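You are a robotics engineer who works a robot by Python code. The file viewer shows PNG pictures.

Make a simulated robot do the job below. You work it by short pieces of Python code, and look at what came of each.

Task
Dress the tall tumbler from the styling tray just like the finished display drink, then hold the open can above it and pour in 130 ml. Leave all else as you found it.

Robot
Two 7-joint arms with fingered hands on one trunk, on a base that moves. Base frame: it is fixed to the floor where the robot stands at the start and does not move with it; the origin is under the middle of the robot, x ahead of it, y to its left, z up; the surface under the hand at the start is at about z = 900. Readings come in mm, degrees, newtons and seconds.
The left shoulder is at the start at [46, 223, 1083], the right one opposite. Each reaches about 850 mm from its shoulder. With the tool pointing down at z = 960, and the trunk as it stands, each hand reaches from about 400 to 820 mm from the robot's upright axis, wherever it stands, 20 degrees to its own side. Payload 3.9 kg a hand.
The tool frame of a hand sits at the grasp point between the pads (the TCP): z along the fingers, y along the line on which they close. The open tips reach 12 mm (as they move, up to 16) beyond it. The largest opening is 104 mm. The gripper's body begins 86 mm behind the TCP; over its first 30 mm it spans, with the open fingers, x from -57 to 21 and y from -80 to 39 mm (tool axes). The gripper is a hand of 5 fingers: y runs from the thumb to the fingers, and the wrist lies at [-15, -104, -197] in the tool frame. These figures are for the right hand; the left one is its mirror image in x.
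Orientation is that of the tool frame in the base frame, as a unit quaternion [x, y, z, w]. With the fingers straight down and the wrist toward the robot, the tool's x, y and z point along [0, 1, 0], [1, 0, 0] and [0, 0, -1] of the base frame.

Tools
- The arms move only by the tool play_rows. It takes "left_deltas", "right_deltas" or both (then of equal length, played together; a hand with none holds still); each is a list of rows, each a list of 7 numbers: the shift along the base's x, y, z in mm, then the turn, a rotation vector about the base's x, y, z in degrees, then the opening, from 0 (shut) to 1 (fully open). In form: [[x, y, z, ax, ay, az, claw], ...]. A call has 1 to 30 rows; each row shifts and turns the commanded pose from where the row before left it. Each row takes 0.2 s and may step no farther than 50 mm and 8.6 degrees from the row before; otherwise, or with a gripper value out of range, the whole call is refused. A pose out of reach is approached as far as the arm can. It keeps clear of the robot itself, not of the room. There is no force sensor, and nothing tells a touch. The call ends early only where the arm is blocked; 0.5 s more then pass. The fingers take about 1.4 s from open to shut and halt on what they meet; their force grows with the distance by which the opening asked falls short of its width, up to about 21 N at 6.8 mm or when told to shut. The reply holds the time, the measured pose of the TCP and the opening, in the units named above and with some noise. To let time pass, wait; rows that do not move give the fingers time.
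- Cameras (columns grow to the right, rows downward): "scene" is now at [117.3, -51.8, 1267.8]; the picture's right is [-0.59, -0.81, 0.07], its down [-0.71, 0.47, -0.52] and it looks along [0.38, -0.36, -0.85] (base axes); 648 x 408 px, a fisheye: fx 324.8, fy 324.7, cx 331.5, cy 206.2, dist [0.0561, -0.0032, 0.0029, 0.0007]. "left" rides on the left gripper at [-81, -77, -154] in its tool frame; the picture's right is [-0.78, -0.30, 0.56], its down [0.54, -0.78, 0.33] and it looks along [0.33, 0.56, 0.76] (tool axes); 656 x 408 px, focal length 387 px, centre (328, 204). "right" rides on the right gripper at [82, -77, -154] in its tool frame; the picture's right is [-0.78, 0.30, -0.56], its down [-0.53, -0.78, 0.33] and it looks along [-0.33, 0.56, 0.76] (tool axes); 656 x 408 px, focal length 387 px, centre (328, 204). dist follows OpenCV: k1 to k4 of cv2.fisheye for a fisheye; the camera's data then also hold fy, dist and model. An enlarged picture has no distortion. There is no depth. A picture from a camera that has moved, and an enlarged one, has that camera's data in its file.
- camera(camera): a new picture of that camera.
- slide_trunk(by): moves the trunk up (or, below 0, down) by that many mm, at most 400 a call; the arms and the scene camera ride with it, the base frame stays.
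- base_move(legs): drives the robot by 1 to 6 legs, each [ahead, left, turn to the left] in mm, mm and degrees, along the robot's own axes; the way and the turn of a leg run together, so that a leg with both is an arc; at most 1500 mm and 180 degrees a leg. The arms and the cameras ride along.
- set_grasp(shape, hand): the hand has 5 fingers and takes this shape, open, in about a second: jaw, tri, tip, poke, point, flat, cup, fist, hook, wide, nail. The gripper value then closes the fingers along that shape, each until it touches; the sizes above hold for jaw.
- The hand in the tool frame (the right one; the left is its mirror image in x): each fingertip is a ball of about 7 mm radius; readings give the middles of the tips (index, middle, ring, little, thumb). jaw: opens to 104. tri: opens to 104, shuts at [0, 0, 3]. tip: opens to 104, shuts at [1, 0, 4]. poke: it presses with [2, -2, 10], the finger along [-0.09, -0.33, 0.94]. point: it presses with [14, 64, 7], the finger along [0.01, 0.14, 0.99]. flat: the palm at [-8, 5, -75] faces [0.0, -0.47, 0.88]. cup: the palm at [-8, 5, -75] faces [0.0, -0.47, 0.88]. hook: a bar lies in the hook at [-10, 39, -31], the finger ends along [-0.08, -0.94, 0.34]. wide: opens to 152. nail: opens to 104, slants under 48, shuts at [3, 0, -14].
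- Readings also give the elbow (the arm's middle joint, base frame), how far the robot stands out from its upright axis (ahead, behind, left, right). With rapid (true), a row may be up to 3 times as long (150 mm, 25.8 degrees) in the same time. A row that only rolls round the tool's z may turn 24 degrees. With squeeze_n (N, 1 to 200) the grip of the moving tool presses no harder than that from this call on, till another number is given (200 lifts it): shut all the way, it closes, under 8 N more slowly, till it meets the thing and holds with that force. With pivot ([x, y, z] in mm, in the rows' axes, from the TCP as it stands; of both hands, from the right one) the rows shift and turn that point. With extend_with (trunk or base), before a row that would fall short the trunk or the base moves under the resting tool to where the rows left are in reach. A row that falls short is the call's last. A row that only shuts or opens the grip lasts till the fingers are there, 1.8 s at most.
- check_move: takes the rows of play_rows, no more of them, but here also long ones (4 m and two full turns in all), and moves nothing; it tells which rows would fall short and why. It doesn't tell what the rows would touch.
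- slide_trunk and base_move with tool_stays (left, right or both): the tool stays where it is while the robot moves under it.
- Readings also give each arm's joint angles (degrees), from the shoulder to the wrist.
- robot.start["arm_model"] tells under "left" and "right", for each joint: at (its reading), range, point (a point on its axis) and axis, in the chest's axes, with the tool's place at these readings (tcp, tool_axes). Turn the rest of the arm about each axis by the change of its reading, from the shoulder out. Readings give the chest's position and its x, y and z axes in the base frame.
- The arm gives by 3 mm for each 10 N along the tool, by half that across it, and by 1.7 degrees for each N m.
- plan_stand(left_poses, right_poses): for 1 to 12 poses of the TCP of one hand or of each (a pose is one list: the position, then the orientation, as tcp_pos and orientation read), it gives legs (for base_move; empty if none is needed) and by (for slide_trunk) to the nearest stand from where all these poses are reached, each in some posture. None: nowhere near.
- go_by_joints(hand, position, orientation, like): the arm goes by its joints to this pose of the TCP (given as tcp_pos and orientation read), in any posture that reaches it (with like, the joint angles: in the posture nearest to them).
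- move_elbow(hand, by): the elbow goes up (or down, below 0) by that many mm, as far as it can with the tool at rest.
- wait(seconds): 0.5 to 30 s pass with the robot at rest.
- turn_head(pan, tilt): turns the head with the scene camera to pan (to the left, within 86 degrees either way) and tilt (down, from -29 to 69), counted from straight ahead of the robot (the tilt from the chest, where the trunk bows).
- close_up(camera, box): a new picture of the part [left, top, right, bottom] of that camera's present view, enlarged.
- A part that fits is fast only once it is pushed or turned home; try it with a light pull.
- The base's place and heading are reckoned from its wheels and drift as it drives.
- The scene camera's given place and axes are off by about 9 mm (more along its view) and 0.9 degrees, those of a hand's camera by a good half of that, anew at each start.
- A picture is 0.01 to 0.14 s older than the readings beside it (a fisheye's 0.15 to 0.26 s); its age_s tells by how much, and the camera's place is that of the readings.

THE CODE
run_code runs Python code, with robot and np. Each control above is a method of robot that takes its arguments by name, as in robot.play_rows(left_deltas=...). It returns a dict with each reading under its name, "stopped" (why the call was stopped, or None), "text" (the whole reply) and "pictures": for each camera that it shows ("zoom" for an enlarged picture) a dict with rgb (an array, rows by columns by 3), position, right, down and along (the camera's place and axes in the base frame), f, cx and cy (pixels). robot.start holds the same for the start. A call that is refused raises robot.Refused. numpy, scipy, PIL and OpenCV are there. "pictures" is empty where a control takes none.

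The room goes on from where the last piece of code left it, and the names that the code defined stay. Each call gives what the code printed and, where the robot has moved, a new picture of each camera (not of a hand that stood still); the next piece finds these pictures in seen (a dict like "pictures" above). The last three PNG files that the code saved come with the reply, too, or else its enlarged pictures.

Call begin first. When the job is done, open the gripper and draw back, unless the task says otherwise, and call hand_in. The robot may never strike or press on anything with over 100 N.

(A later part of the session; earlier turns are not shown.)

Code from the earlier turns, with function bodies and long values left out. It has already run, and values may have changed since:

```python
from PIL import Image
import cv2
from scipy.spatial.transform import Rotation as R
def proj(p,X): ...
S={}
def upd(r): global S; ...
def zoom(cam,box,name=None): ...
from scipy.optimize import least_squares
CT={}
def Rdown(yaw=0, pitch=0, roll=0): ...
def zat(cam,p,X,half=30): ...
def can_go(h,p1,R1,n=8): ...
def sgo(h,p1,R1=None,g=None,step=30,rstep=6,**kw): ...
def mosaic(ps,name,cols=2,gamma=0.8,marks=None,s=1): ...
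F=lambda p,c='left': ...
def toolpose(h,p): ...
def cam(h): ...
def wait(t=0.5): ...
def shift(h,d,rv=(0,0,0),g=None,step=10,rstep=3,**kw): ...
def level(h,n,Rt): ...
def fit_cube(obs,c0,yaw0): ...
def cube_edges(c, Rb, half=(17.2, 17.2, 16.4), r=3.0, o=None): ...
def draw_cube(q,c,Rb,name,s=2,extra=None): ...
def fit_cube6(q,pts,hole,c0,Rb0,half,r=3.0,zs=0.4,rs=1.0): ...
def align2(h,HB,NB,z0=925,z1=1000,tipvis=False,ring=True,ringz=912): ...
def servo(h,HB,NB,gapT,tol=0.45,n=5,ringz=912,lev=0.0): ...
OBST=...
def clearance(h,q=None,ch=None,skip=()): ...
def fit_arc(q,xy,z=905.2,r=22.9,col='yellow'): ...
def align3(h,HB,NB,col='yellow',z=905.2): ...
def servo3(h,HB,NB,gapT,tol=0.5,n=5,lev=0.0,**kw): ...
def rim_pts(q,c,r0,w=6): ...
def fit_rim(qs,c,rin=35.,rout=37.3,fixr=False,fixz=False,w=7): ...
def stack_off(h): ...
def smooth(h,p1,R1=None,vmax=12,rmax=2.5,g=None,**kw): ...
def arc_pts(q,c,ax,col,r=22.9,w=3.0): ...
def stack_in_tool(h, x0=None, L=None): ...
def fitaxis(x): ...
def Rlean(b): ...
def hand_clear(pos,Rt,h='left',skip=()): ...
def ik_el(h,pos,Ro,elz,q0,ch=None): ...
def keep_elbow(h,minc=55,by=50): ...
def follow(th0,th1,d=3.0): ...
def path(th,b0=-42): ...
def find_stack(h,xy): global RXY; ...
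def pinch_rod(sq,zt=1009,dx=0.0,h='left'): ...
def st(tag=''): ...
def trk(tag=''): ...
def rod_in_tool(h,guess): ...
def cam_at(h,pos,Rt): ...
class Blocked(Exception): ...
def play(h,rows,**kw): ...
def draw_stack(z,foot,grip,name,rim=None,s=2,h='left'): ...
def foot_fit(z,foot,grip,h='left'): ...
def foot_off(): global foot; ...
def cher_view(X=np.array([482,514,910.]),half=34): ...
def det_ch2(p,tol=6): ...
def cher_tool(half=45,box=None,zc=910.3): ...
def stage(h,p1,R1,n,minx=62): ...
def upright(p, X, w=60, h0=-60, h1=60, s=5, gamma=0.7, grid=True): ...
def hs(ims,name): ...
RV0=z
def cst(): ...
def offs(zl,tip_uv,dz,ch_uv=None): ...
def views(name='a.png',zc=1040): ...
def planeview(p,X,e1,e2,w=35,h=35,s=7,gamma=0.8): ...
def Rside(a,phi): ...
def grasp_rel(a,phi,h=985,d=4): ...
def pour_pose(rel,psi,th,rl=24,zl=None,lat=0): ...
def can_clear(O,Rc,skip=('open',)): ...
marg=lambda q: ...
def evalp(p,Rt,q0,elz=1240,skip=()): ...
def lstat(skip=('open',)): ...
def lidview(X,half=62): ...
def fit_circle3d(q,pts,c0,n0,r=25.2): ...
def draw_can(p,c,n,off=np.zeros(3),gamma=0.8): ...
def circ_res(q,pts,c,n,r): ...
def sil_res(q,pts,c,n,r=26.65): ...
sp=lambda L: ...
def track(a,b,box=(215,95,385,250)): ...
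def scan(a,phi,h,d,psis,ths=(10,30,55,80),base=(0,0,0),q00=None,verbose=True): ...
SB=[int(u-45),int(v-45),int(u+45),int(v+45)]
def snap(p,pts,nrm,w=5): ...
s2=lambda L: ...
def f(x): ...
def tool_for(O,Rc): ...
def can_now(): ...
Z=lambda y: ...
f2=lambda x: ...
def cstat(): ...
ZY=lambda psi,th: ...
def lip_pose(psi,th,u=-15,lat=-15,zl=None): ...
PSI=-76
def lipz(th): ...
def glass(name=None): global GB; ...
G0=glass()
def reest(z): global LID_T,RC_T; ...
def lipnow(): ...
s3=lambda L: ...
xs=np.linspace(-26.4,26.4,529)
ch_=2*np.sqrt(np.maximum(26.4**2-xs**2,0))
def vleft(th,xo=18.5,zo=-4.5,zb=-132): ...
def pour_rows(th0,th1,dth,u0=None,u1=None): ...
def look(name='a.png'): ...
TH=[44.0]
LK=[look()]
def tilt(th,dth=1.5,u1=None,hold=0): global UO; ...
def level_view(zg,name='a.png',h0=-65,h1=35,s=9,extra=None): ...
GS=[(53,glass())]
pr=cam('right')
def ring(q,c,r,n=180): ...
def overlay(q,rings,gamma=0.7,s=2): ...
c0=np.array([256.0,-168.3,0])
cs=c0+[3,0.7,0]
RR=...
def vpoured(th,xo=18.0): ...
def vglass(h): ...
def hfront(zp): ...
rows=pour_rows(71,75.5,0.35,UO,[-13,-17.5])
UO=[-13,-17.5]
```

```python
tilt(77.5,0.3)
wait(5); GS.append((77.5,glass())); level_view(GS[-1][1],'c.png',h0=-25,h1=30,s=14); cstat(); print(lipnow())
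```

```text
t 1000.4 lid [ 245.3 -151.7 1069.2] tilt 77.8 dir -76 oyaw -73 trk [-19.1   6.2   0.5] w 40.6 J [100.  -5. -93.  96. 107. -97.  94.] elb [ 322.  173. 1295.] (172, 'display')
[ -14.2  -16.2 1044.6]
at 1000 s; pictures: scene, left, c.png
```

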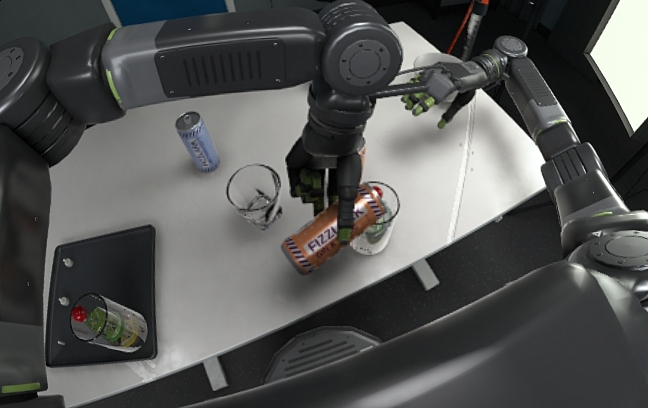

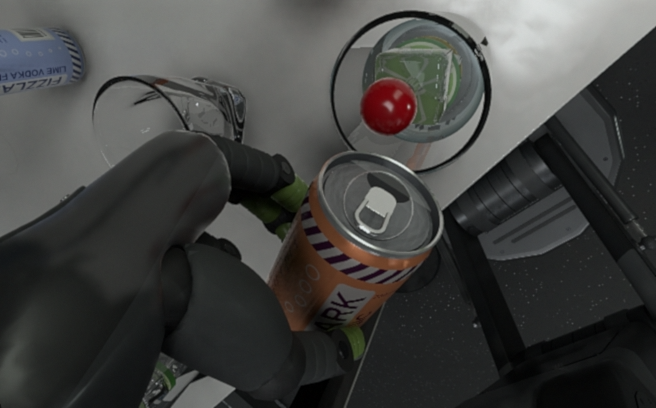

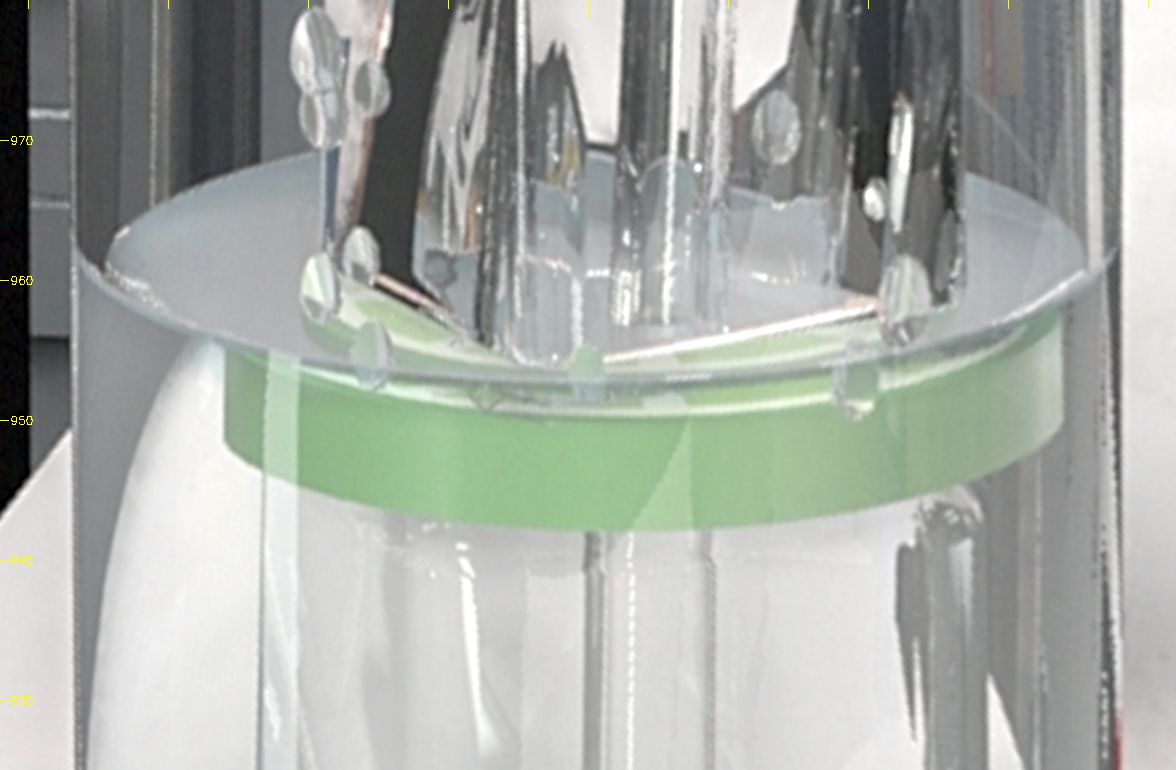

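```python
print(vglass(hfront(951.6)))
tilt(78.2,0.2)
wait(3); GS.append((78.2,glass())); level_view(GS[-1][1],'c.png',h0=-25,h1=30,s=14); cstat(); print(lipnow())
```

```text
123.6005612499998
t 1005.0 lid [ 245.1 -153.3 1070.4] tilt 78.6 dir -76 oyaw -75 trk [-26.3   9.5   0.4] w 40.2 J [100.  -6. -93.  95. 107. -98.  94.] elb [ 322.  169. 1294.] (172, 'tumbler')
[ -13.   -17.  1045.7]
at 1005 s; pictures: scene, c.png
```

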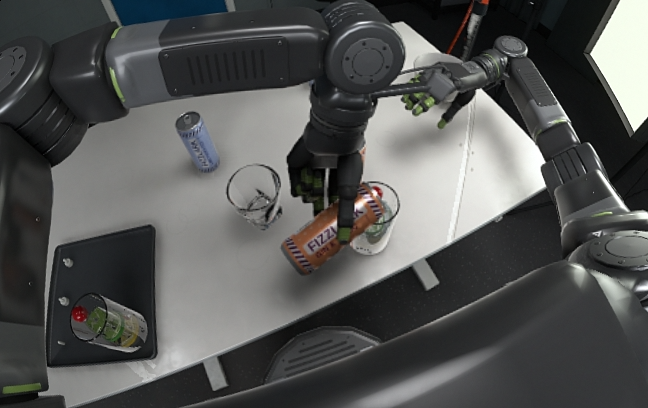

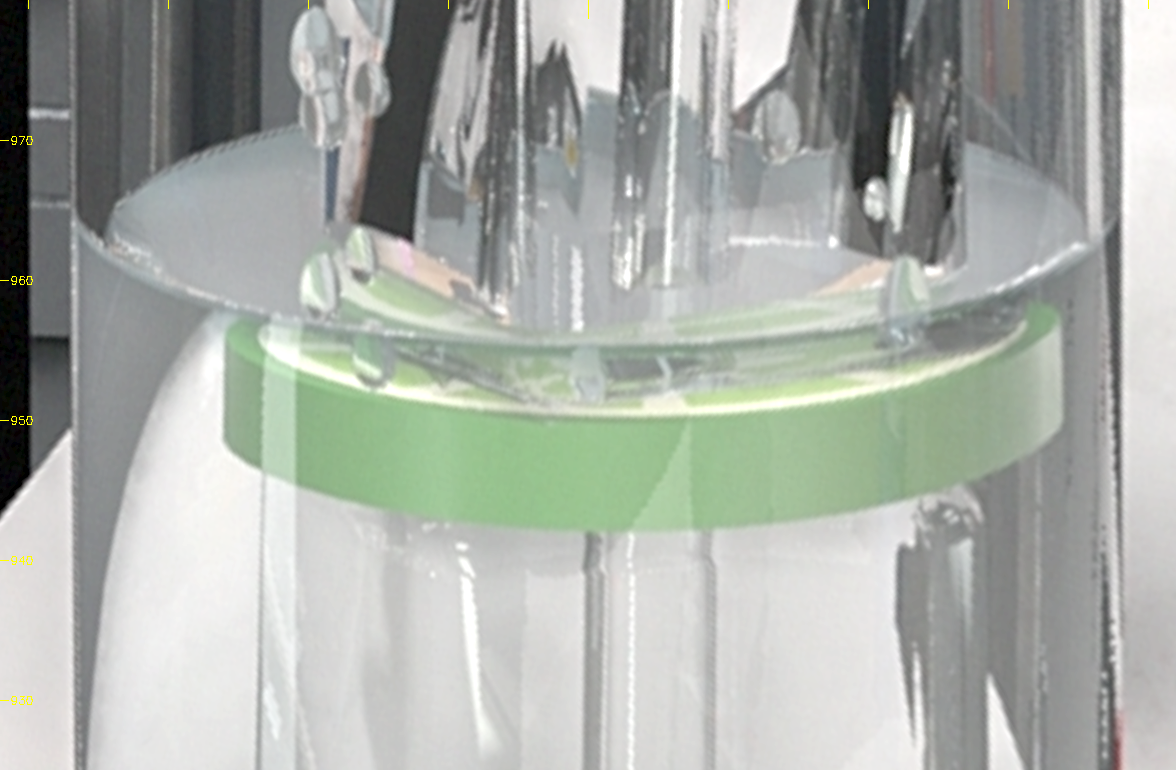

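```python
tilt(55,2.0,[-15,-17])
tilt(40,2.5,[-20,-16]); cstat()
smooth('left',*tool_for(*lip_pose(PSI,22,-50,-15,1135)),vmax=8,rmax=3); cstat()
smooth('left',*tool_for((285,-90,1205),ZY(-76,8)),vmax=10,rmax=2); z=cstat()
zg=glass(); GS.append(('end',zg)); level_view(zg,'c.png',h0=-25,h1=30,s=14)
```

```text
t 1009.3 lid [ 240.9 -131.2 1077.3] tilt 40.2 dir -76 oyaw -76 trk [-33.2   5.2   0.4] w 40.0 J [ 91.  18. -92. 124.  79. -67. 101.] elb [ 323.  307. 1242.] (131, 'display')
t 1011.9 lid [ 235.4 -100.  1145.3] tilt 22.0 dir -75 oyaw -76 trk [-32.9   7.9   0.5] w 40.1 J [ 88.  32. -85. 136.  72. -57. 101.] elb [ 294.  375. 1229.] (122, 'display')
t 1014.6 lid [ 284.2  -88.4 1204.4] tilt 7.9 dir -78 oyaw -76 trk [-31.    7.5   0.5] w 40.1 J [ 85.  38. -79. 130.  77. -45.  88.] elb [ 272.  410. 1219.] (119, 'display')
at 1015 s; pictures: scene, left, c.png
```

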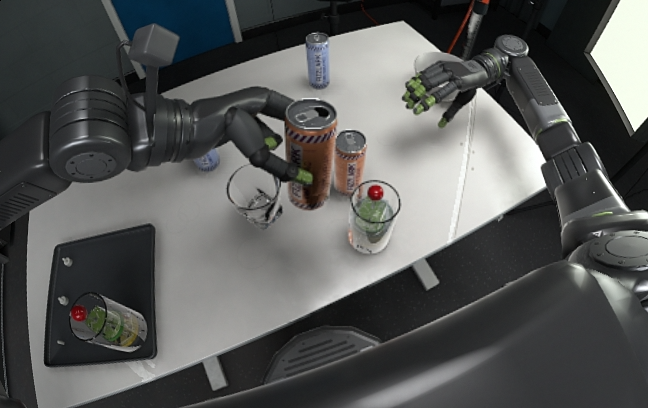

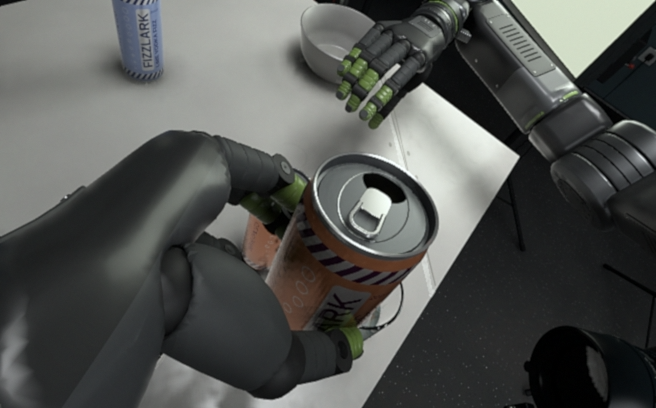

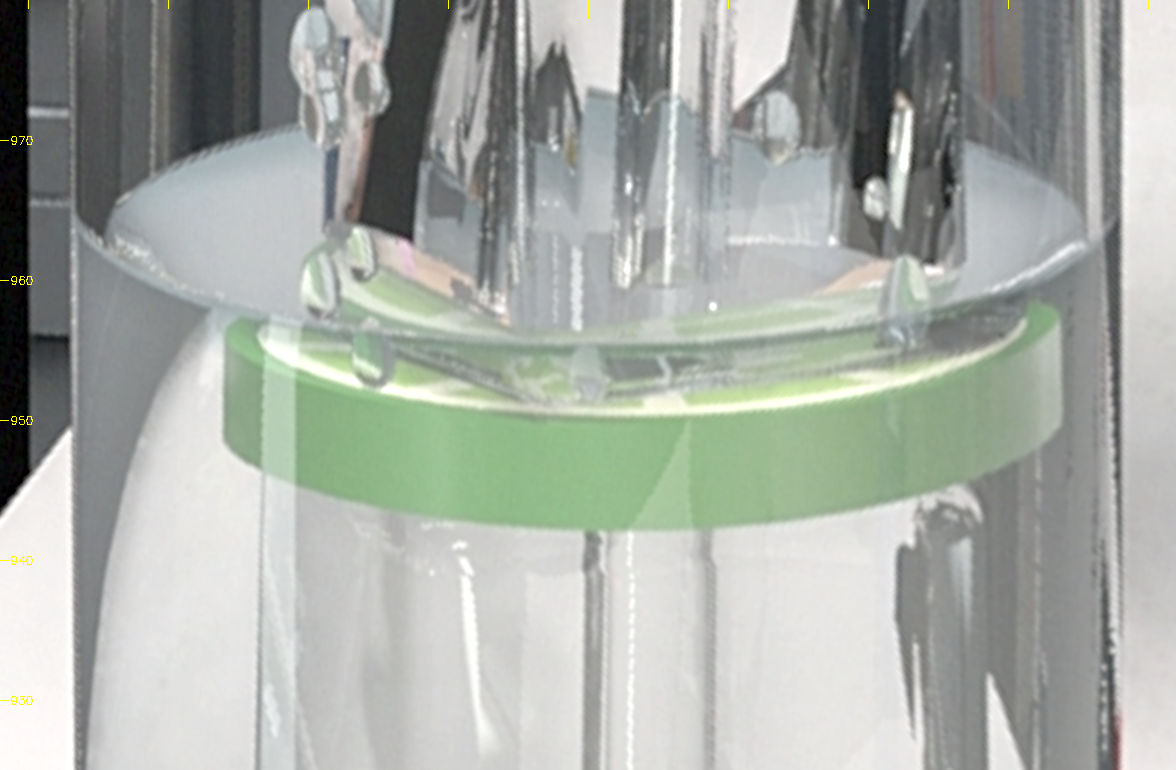

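```python
smooth('left',*tool_for((420,-110,1210),ZY(-66,4)),vmax=12,rmax=2); cstat()
smooth('left',*tool_for((534,-160,1200),Z(-56)),vmax=12,rmax=2); cstat()
if S['left_elbow'][2]<1230: upd(robot.move_elbow(hand='left',by=1240-S['left_elbow'][2]))
smooth('left',*tool_for((534,-164.4,1100),Z(-55)),vmax=10,rmax=2); cstat()
if S['left_elbow'][2]<1185: upd(robot.move_elbow(hand='left',by=1195-S['left_elbow'][2]))
smooth('left',*tool_for((534,-164.4,1058),Z(-55)),vmax=6,rmax=2); zI=cstat(); zS=zoom('scene',SB)
mosaic([zI,zS],'a.png',2)
```

```text
t 1018.7 lid [ 420.6 -110.9 1210.5] tilt 4.2 dir -65 oyaw -66 trk [-33.6   3.3   0.5] w 40.1 J [ 84.  31. -79. 108.  77. -40.  82.] elb [ 295.  376. 1212.] (109, 'display')
t 1022.8 lid [ 532.  -160.8 1198.4] tilt 0.3 dir -92 oyaw -56 trk [-32.8  -1.2   0.6] w 40.1 J [ 83.  17. -80.  84.  70. -34.  83.] elb [ 322.  299. 1203.] (97, 'display')
t 1027.1 lid [ 534.7 -166.1 1100.8] tilt 0.3 dir 127 oyaw -55 trk [-29.7   8.5   0.5] w 40.1 J [ 79.  16. -92.  80.  59. -21.  93.] elb [ 317.  294. 1175.] (66, 'blueL')
t 1030.4 lid [ 531.9 -163.  1057.8] tilt 0.3 dir 127 oyaw -55 trk [-37.9   8.3   0.5] w 40.1 J [ 76.  14. -97.  77.  54. -15.  98.] elb [ 314.  285. 1165.] (35, 'blueL')
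at 1030 s; pictures: scene, left, a.png
```

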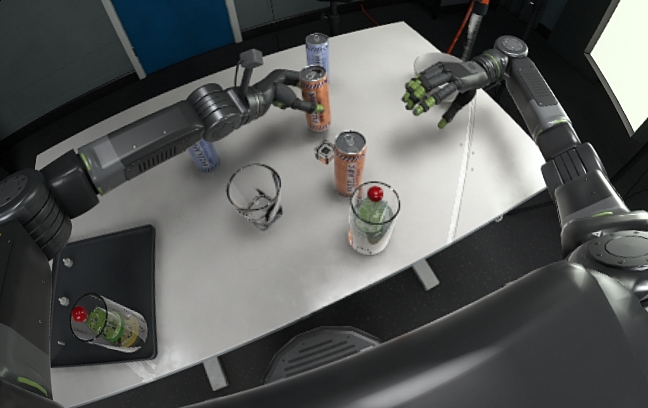

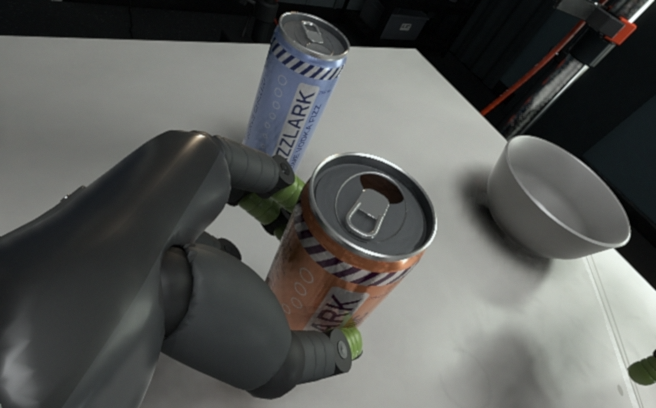

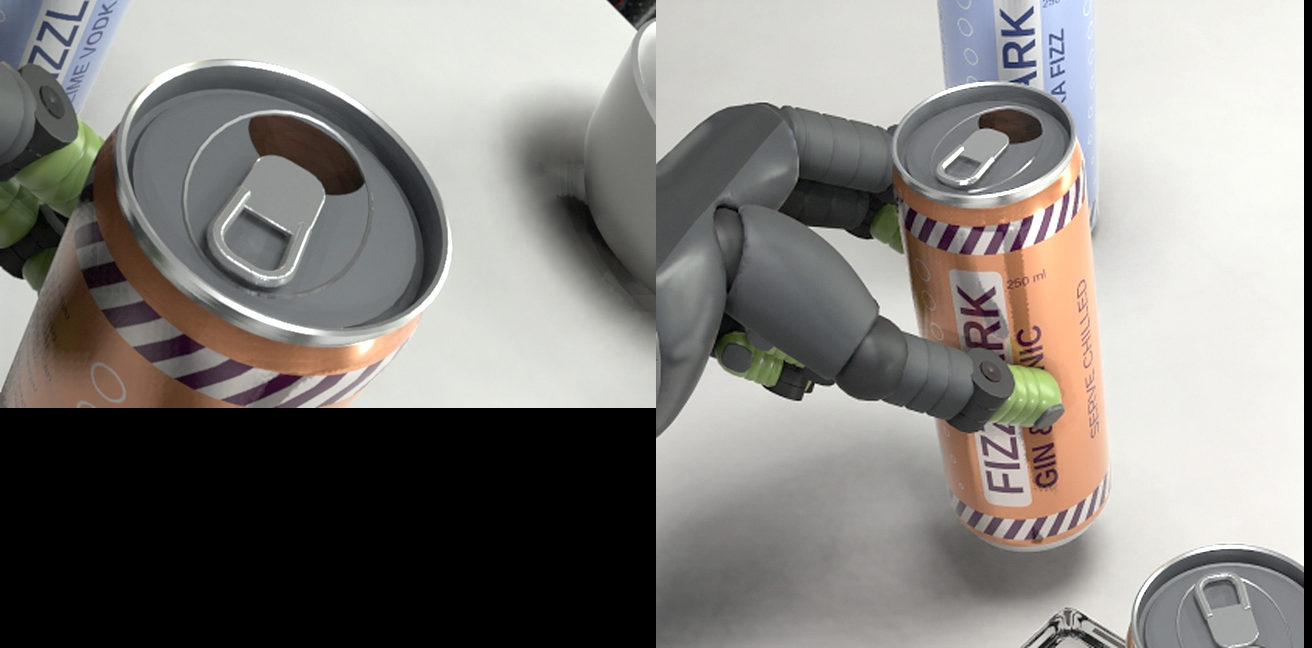

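```python
lidL=[(120,140),(135,100),(175,70),(225,60),(290,69),(355,103),(410,155),(445,210),(452,250)]; lidLn=[(440,290),(405,320),(345,334),(270,322),(195,281),(140,218)]
silL=snap(zI,[(52,265),(32,310),(15,355),(3,385)],[(1,0.4)]*4,6)
lidS=sp([(891,155),(900,120),(935,92),(985,81),(1035,90),(1068,115),(1077,145),(1062,177),(1020,200),(965,205),(915,188)])
silS=snap(zS,sp([(1092,250),(1098,320),(1104,390),(1109,450),(913,290),(921,325),(940,440),(945,470)]),[(1,-0.15)]*8,7)
botS=sp([(990,545),(1025,551),(1060,547),(1090,530)])
qH=F(zI); t,Rt=toolpose('left',zI)
def f3(x):
    c=x[:3]; n=np.array([x[3],x[4],1]); n/=np.linalg.norm(n); off=x[5:8]
    return np.r_[circ_res(qH,lidL,c,n,25.2),circ_res(qH,lidLn,c,n,25.2)*0.5,sil_res(qH,silL,c,n,26.6)*2,circ_res(zS,lidS,c+off,n,25.2),sil_res(zS,silS,c+off,n,26.6),circ_res(zS,botS,c+off-133*n,n,23.5)*0.5,((c-t)@n-64)*0.3]
s=least_squares(f3,np.r_[534,-160,1057,0.0,0.05,-10,0,-3]); c=s.x[:3]; n=np.array([s.x[3],s.x[4],1]); n/=np.linalg.norm(n)
print(np.round(c,1),np.round(n,3),np.degrees(np.arccos(n[2])),np.round(s.x[5:],1),np.round(s.fun,1),(c-t)@n)
if np.degrees(np.arccos(n[2]))<7 and np.abs(s.fun).max()<3:
    Oc,Rc_old=can_now(); k=np.cross(Rc_old.apply([0,0,1]),n); Rfix=R.from_rotvec(k)
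    LID_T=Rt.inv().apply(c-t); RC_T=Rt.inv()*Rfix*Rc_old
    smooth('left',*tool_for((534,-164.4,1042),Z(-55)),vmax=4,rmax=1.2); cstat()
    zs=[zoom('scene',SB)]; mosaic(zs,'a.png',1)
```

```text
[ 536.1 -161.3 1056.7] [0.01 0.06 1.  ] 3.2877793929951413 [-13.5  -0.6  -1.7] [-0.5 -0.3 -0.3 -0.3 -0.  -0.5 -0.6  0.5  0.6  0.1 -0.3 -0.6 -0.7 -0.6 -0.5  0.1 -0.1 -0.2  1.1  0.3  0.7  1.   0.2 -0.8 -1.1 -0.3  0.7  0.3 -0.3
 -0.4 -0.1 -0.3 -0.2 -0.1 -0.4 -0.4 -0.8 -0.9  0.1 -0.1  0.5  0.8 -0.7] 61.76998651877886
t 1031.8 lid [ 535.3 -165.3 1043.4] tilt 0.3 dir -63 oyaw -55 trk [-39.4  10.    0.5] w 40.1 J [ 78.  13. -99.  77.  52. -17.  99.] elb [ 319.  279. 1166.] (36, 'blueL')
at 1032 s; pictures: scene, left, a.png
```

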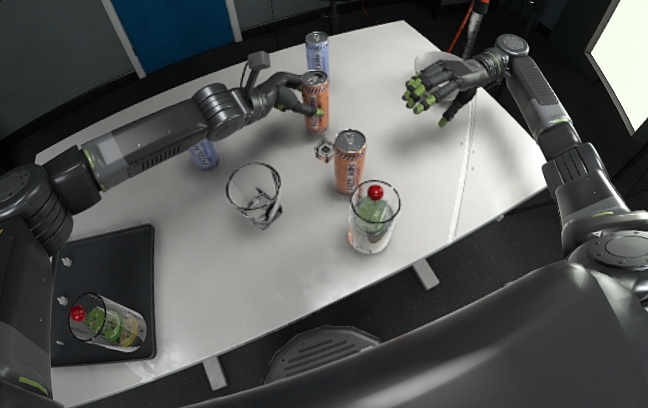

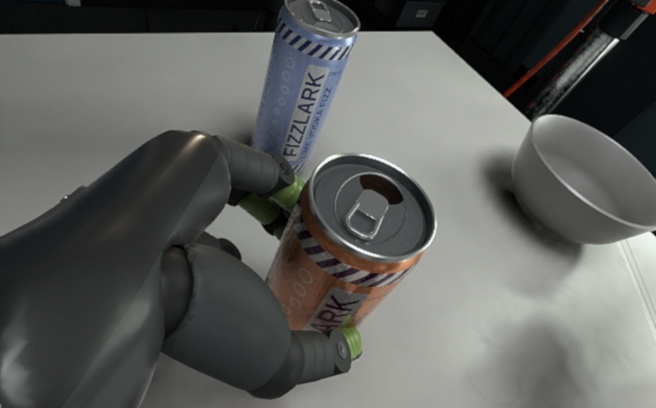

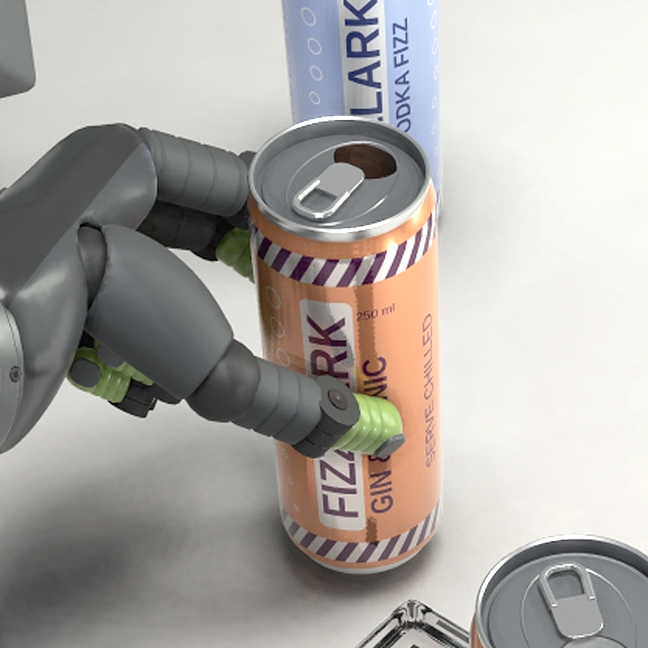

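```python
for k in range(4):
    shift('left',[-0.2,0.2,-2.6],step=1.3); z=cstat(); zs.append(zoom('scene',SB))
    a_=track(zs[0],zs[-1],(290,490,440,575)); b_=track(zs[0],zs[-1],(520,550,600,620)); print('   foot shift',round(a_[1]-b_[1],1))
mosaic([zs[-1]],'a.png',1)
```

```text
t 1032.8 lid [ 534.9 -165.3 1040.9] tilt 0.3 dir -63 oyaw -55 trk [-40.5  10.3   0.5] w 40.1 J [ 77.  13. -98.  76.  52. -17.  99.] elb [ 317.  278. 1160.] (35, 'blueL')
   foot shift 9.0
t 1033.5 lid [ 535.4 -164.4 1038.3] tilt 0.3 dir -63 oyaw -55 trk [-40.2  10.1   0.5] w 40.1 J [ 77.  13. -98.  76.  51. -17.  99.] elb [ 317.  276. 1163.] (34, 'blueL')
   foot shift 10.0
t 1034.3 lid [ 536.4 -164.4 1035.8] tilt 0.3 dir -63 oyaw -55 trk [-38.   10.1   0.5] w 40.1 J [ 77.  13. -98.  76.  51. -17.  99.] elb [ 316.  278. 1159.] (31, 'blueL')
   foot shift 16.6
t 1034.9 lid [ 534.9 -164.5 1032.7] tilt 0.3 dir -63 oyaw -55 trk [-37.8  10.1   0.5] w 40.1 J [ 76.  13. -98.  76.  51. -17.  99.] elb [ 315.  280. 1157.] (31, 'blueL')
   foot shift 20.7
at 1035 s; pictures: scene, left, a.png
```

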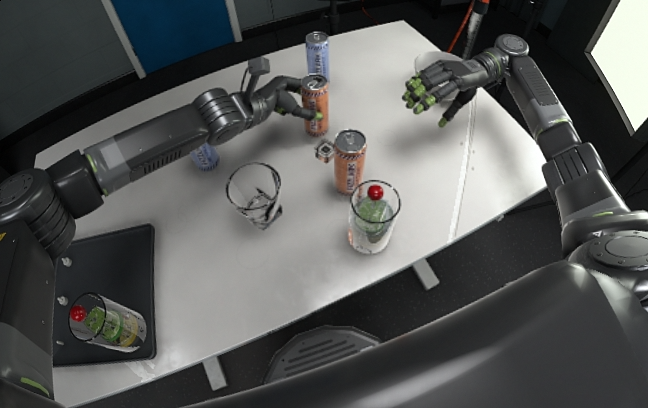

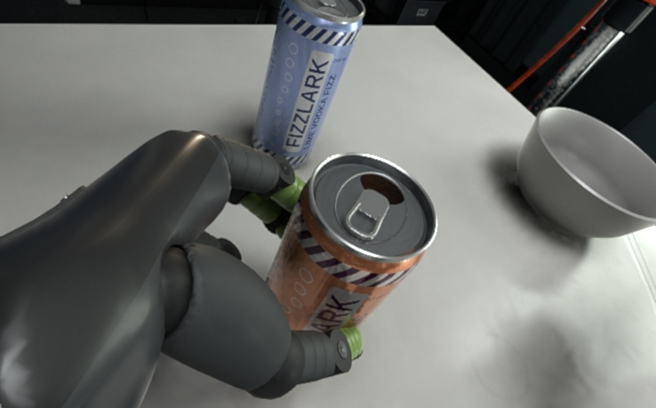

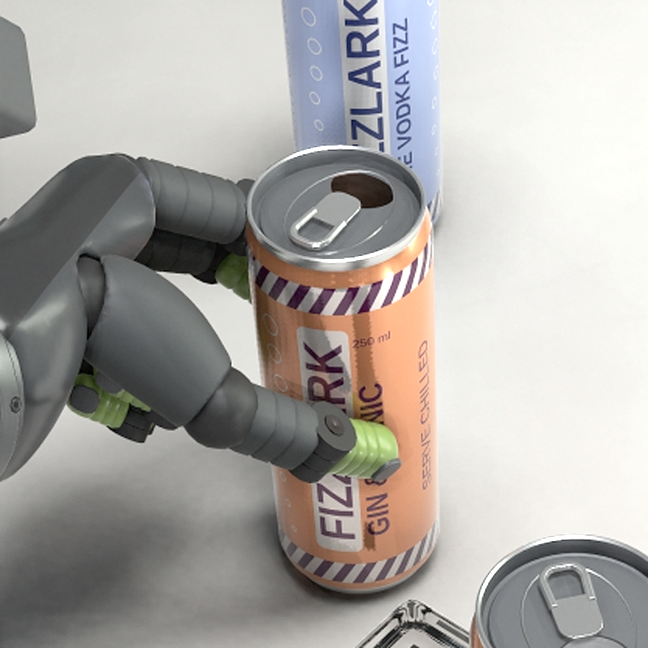

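```python
shift('left',[0,0,-1.0],step=1); cstat()
play('left',[[0,0,0,0,0,0,0.0]]*2,squeeze_n=4); cstat()
play('left',[[0,0,0,0,0,0,g] for g in (0.48,0.52,0.56,0.6,0.66,0.75,0.95)]); wait(0.5); cstat()
shift('left',[0,8,60],step=8); lstat()
shift('left',[0,0,70],step=12); lstat(())
z2=zoom('scene',SB); z,i1=lidview(np.array([534,-164.4,1034.]),50); hs([z2['rgb'],i1],'a.png')
```

```text
t 1035.6 lid [ 535.1 -163.5 1032.1] tilt 0.1 dir -102 oyaw -55 trk [-33.    3.    0.5] w 40.1 J [ 76.  13. -98.  76.  50. -17.  99.] elb [ 315.  283. 1157.] (30, 'blueL')
t 1036.5 lid [ 534.9 -163.4 1032. ] tilt 0.1 dir -102 oyaw -55 trk [-32.8   7.2   0.5] w 41.8 J [ 76.  13. -98.  76.  50. -17.  99.] elb [ 317.  277. 1156.] (30, 'blueL')
t 1040.4 lid [ 535.2 -164.4 1031.3] tilt 0.4 dir -79 oyaw -55 trk [-30.7  10.3   0.4] w 96.9 J [ 76.  13. -98.  76.  51. -17.  99.] elb [ 316.  280. 1154.] (29, 'blueL')
tcp [535.0, -151.8, 1029.1] J [83.8, 16.2, -98.8, 81.8, 57.1, -20.0, 98.9] elb [321.4, 296.3, 1195.9] (68, 'blueL') ((112, 'table'), (69, 'blueL')) w 96.9
tcp [535.6, -153.0, 1099.7] J [92.1, 16.8, -99.0, 84.3, 67.0, -23.1, 96.4] elb [324.6, 299.8, 1247.4] (131, 'blueL') ((182, 'table'), (47, 'open')) w 96.9
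at 1044 s; pictures: scene, left, a.png
```

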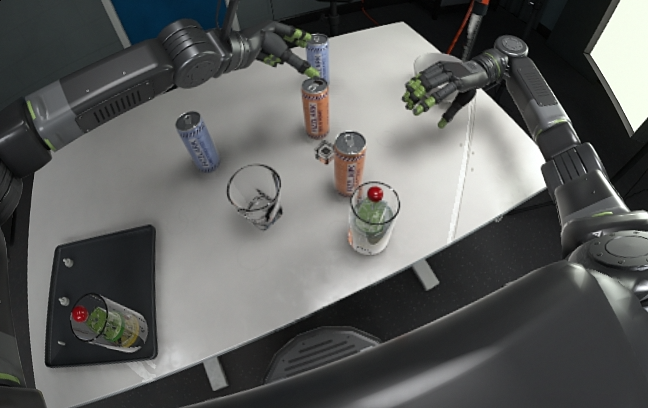

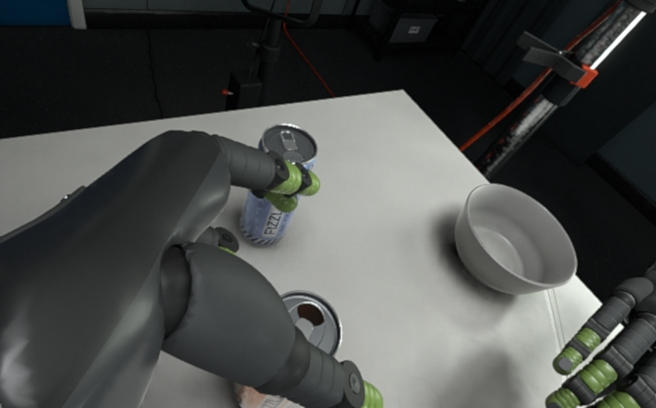

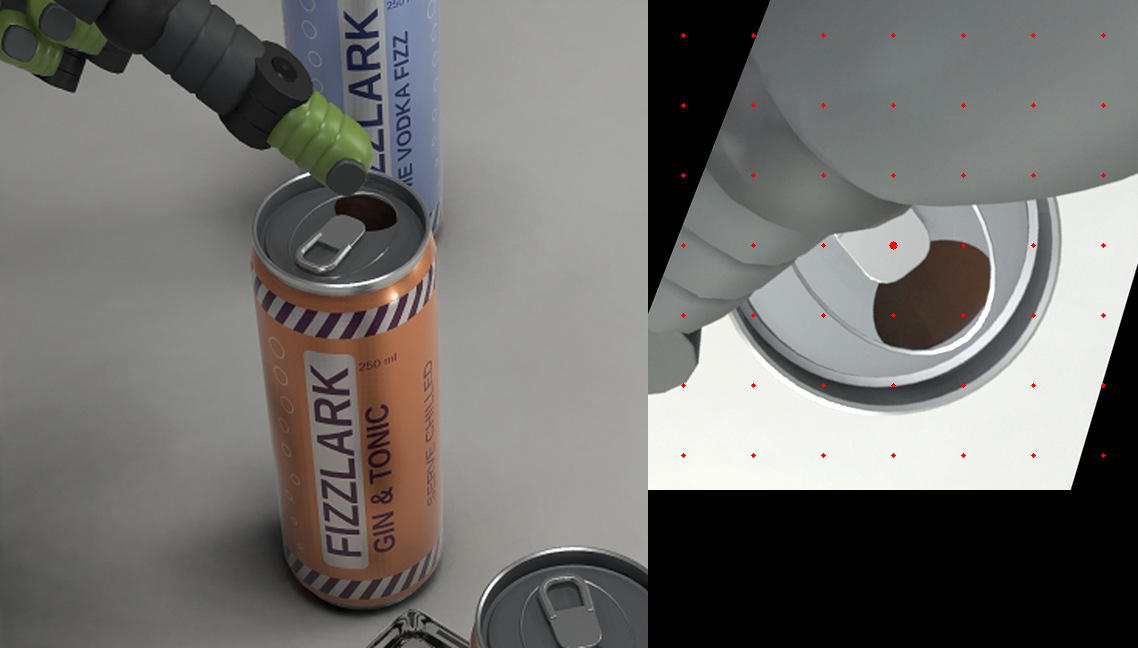

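```python
OP=np.array([540.2,-172.6,1029.5]); camp=OP+np.array([-56,-42,215.])
for yaw,pit in ((-30,0),(-30,-10),(-20,-12),(-40,-12),(-10,-10)):
    Rt=Rdown(yaw,pit); pos=camp-Rt.apply(CT['left'][0]); c_=cam_at('left',pos,Rt); print(yaw,pit,np.round(pos),np.round(proj(c_,OP)),can_go('left',pos,Rt)[0],hand_clear(pos,Rt))
```

```text
-30 0 [ 592. -182. 1091.] [447. 367.] True ((179, 'table'), (44, 'open'))
-30 -10 [ 568. -168. 1080.] [411. 300.] True ((162, 'table'), (37, 'open'))
-20 -12 [ 553. -152. 1078.] [404. 265.] True ((160, 'table'), (27, 'open'))
-40 -12 [ 570. -180. 1078.] [409. 310.] False ((160, 'table'), (37, 'open'))
-10 -10 [ 547. -142. 1080.] [414. 256.] True ((162, 'table'), (29, 'open'))
at 1044 s; pictures: scene
```

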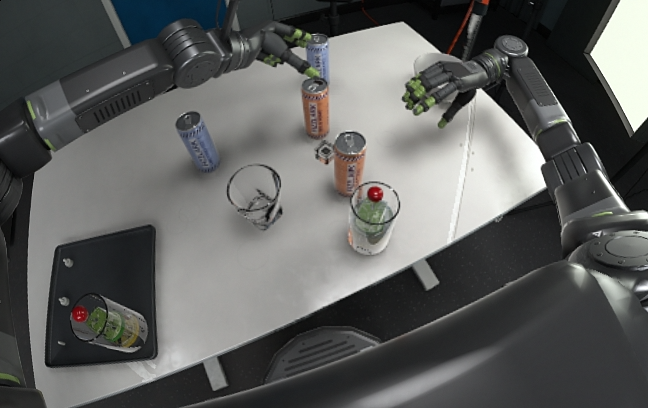

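```python
sgo('left',(540,-140,1140),step=15)
sgo('left',(545,-140,1130),Rdown(-10,-6),step=15,rstep=5); lstat(())
IV=[]
for dcam in ([-60,-45,232.],[-72,-50,232.]):
    Rt=Rdown(-10,-6); pos=OP+dcam-Rt.apply(CT['left'][0]); sgo('left',pos,Rt,step=10); lstat(())
    p=cam('left'); IV.append(zat('left',F(p),np.array([533,-163,1034.]),52))
hs([planeview(F(z),[533,-163,1034],[1,0,0],[0,1,0],30,30,11,gamma=0.55) for z in IV],'a.png')
```

```text
tcp [542.8, -138.6, 1128.6] J [107.5, -8.1, -99.0, 57.3, 84.3, -72.2, 58.0] elb [313.2, 157.1, 1330.2] (189, 'display') ((214, 'table'), (79, 'open')) w 96.9
tcp [553.8, -147.4, 1098.8] J [101.0, -10.2, -93.6, 52.9, 76.2, -73.5, 56.7] elb [317.4, 143.5, 1292.7] (174, 'display') ((184, 'table'), (51, 'open')) w 96.9
tcp [542.2, -153.0, 1101.7] J [101.4, -9.8, -93.4, 55.8, 75.8, -74.2, 58.6] elb [317.1, 145.4, 1296.2] (174, 'display') ((187, 'table'), (52, 'open')) w 96.9
at 1050 s; pictures: scene, left, a.png
```

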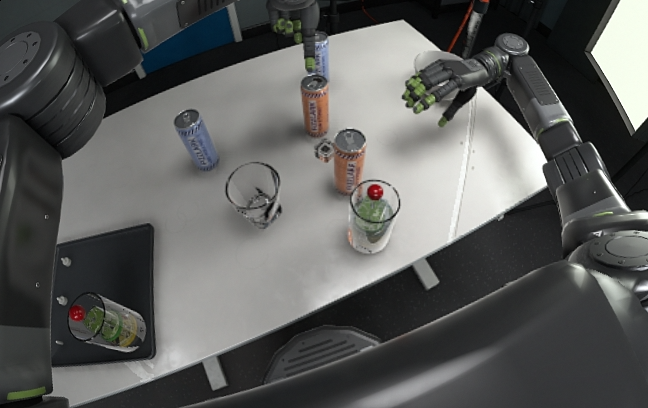

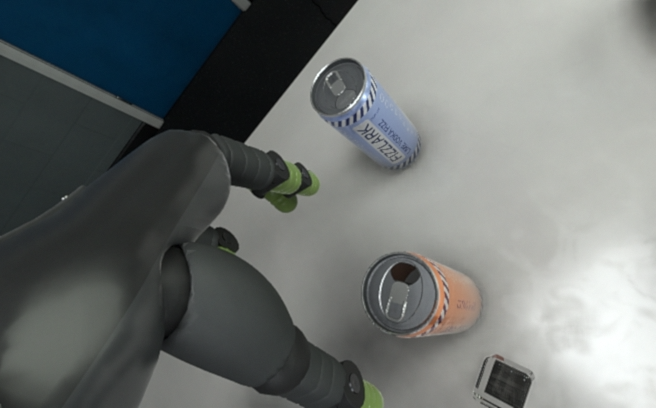

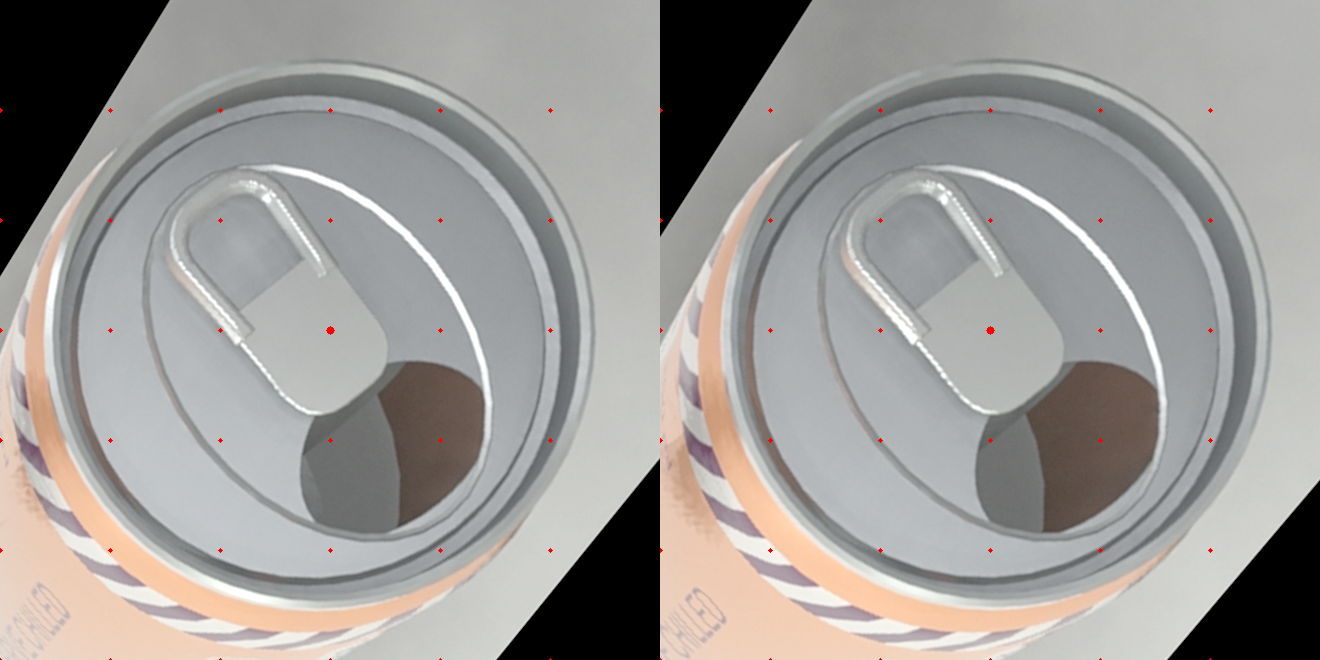

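```python
for z_,cc,pts_ in ((IV[0],(321,334),[(378,395),(393,440),(399,485),(398,522)]),(IV[1],(337,334),[(366,415),(380,460),(384,500),(383,528)])):
    o=F(z_)['position']; W=lambda px:np.array([533+(px[0]-330)/11,-163-(px[1]-330)/11,1034]); c=W(cc)[:2]
    for r in (25.5,26.0,26.5):
        zz=[]
        for px in pts_:
            d=W(px)-o; a=d[:2]@d[:2]; b=2*d[:2]@(o[:2]-c); zz.append((o+d*(-b+np.sqrt(b*b-4*a*((o[:2]-c)@(o[:2]-c)-r*r)))/(2*a))[2])
        z0=1017.2-(r-25.5)*1.0
        print(r,np.round(zz,1),'poured',round((z0-np.mean(zz))*np.pi*r*r/1000,1),'start',round((z0-902)*np.pi*r*r/1000))
```

```text
25.5 [963.8 963.4 963.5 964.2] poured 109.2 start 235
26.0 [962.3 961.8 961.6 962.1] poured 116.3 start 244
26.5 [960.8 960.1 959.8 959.9] poured 123.6 start 252
25.5 [963.1 963.3 963.5 963.9] poured 109.8 start 235
26.0 [961.8 961.8 961.8 962.1] poured 116.5 start 244
26.5 [960.4 960.3 960.1 960.2] poured 123.4 start 252
at 1050 s; pictures: none, as the robot has not moved
```

```python
OBST['open']=(533,-163,27,1034)
sgo('left',(480,-150,1150),Rdown(-25),g=0.5,step=20)
GV=[]
for pos,Rt in (((400,-135,1125),Rdown(-30,-6)),((335,-180,1115),Rdown(-30,0)),((350,-80,1115),Rdown(-30,0))):
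    if sgo('left',pos,Rt,step=15,rstep=4) is None: continue
    lstat(()); wait(0.5); p=cam('left'); q=F(p); print(np.round(q['position']),np.round(proj(q,np.array([266,-167,1000.]))))
    GV.append(zat('left',q,np.array([266,-167,1000.]),72))
hs([planeview(F(z),[266,-166.7,971],[1,0,0],[0,1,0],45,45,6,gamma=0.9) for z in GV],'a.png')
```

```text
tcp [400.3, -137.6, 1125.3] J [105.9, 3.4, -89.4, 94.2, 77.7, -75.8, 64.3] elb [320.9, 222.8, 1326.7] (179, 'display') ((210, 'table'), (78, 'orange1')) w 51.3
[ 306. -181. 1286.] [642. 387.]
tcp [334.5, -178.7, 1111.7] J [106.6, -3.0, -89.9, 103.9, 68.7, -77.9, 82.1] elb [318.0, 189.9, 1330.8] (184, 'display') ((200, 'table'), (52, 'tumbler')) w 51.3
[ 226. -216. 1266.] [488. 395.]
tcp [348.8, -80.2, 1117.8] J [107.2, 14.6, -90.4, 117.9, 69.9, -76.1, 78.1] elb [311.0, 285.3, 1333.7] (178, 'display') ((206, 'table'), (83, 'orange1')) w 51.3
[ 240. -116. 1271.] [608. 265.]
at 1059 s; pictures: scene, left, a.png
```

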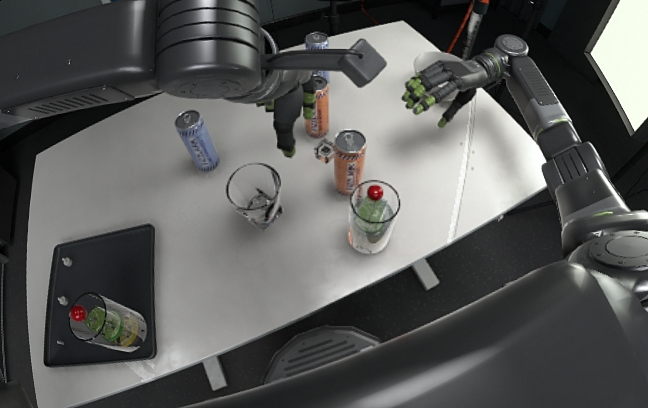

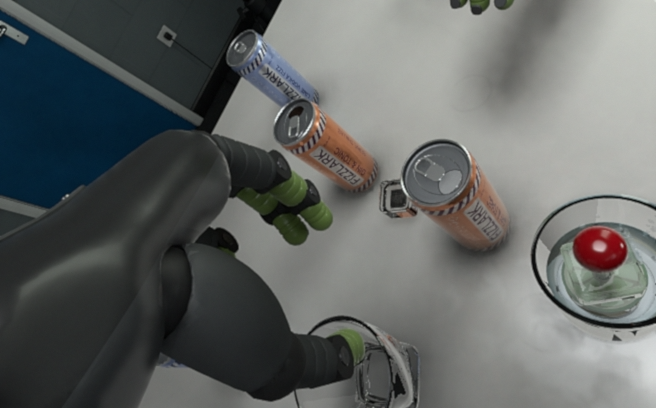

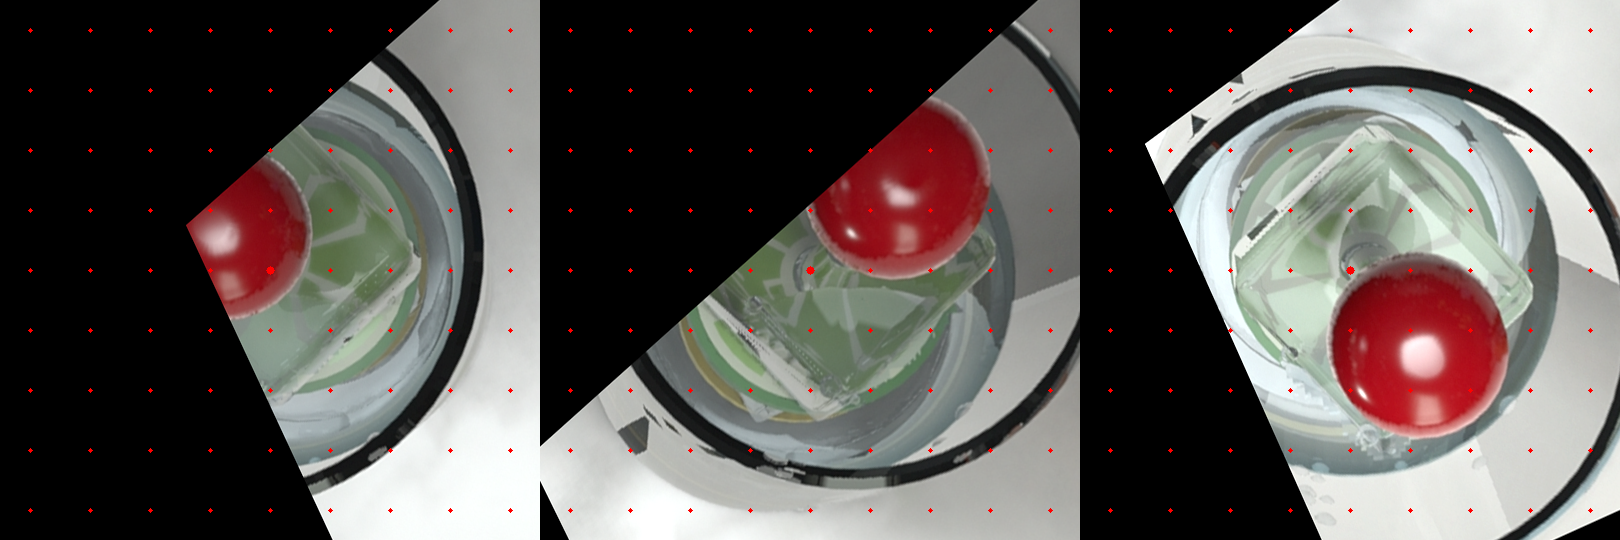

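```python
GV2=[]
for camp,Rt in (((262,-160,1262),Rdown(-30,-16)),((215,-140,1262),Rdown(-30,-8))):
    pos=np.array(camp)-Rt.apply(CT['left'][0]); c_=cam_at('left',pos,Rt); hc=hand_clear(pos,Rt); print(np.round(pos),np.round(proj(c_,np.array([266,-167,1000.]))),hc)
    if hc[1][0]<30: continue
    if sgo('left',pos,Rt,step=12,rstep=3) is None: continue
    lstat(()); wait(0.5); p=cam('left'); q=F(p)
    GV2.append(zat('left',q,np.array([266,-167,1005.]),80))
hs([planeview(F(z),[266,-166.7,971],[1,0,0],[0,1,0],48,48,8,gamma=0.9) for z in GV2],'a.png')
```

```text
[ 330. -105. 1093.] [526. 236.] ((173, 'table'), (45, 'orange1'))
tcp [331.2, -103.9, 1093.8] J [104.4, 5.9, -90.1, 104.7, 83.8, -80.2, 70.6] elb [321.4, 235.6, 1318.3] (175, 'display') ((174, 'table'), (47, 'orange1')) w 51.3
[ 303.  -97. 1099.] [503. 223.] ((183, 'table'), (50, 'tumbler'))
tcp [304.7, -97.9, 1097.9] J [106.8, 8.2, -90.4, 116.8, 76.5, -79.1, 82.0] elb [314.8, 250.8, 1333.2] (181, 'display') ((182, 'table'), (50, 'tumbler')) w 51.3
at 1062 s; pictures: scene, left, a.png
```

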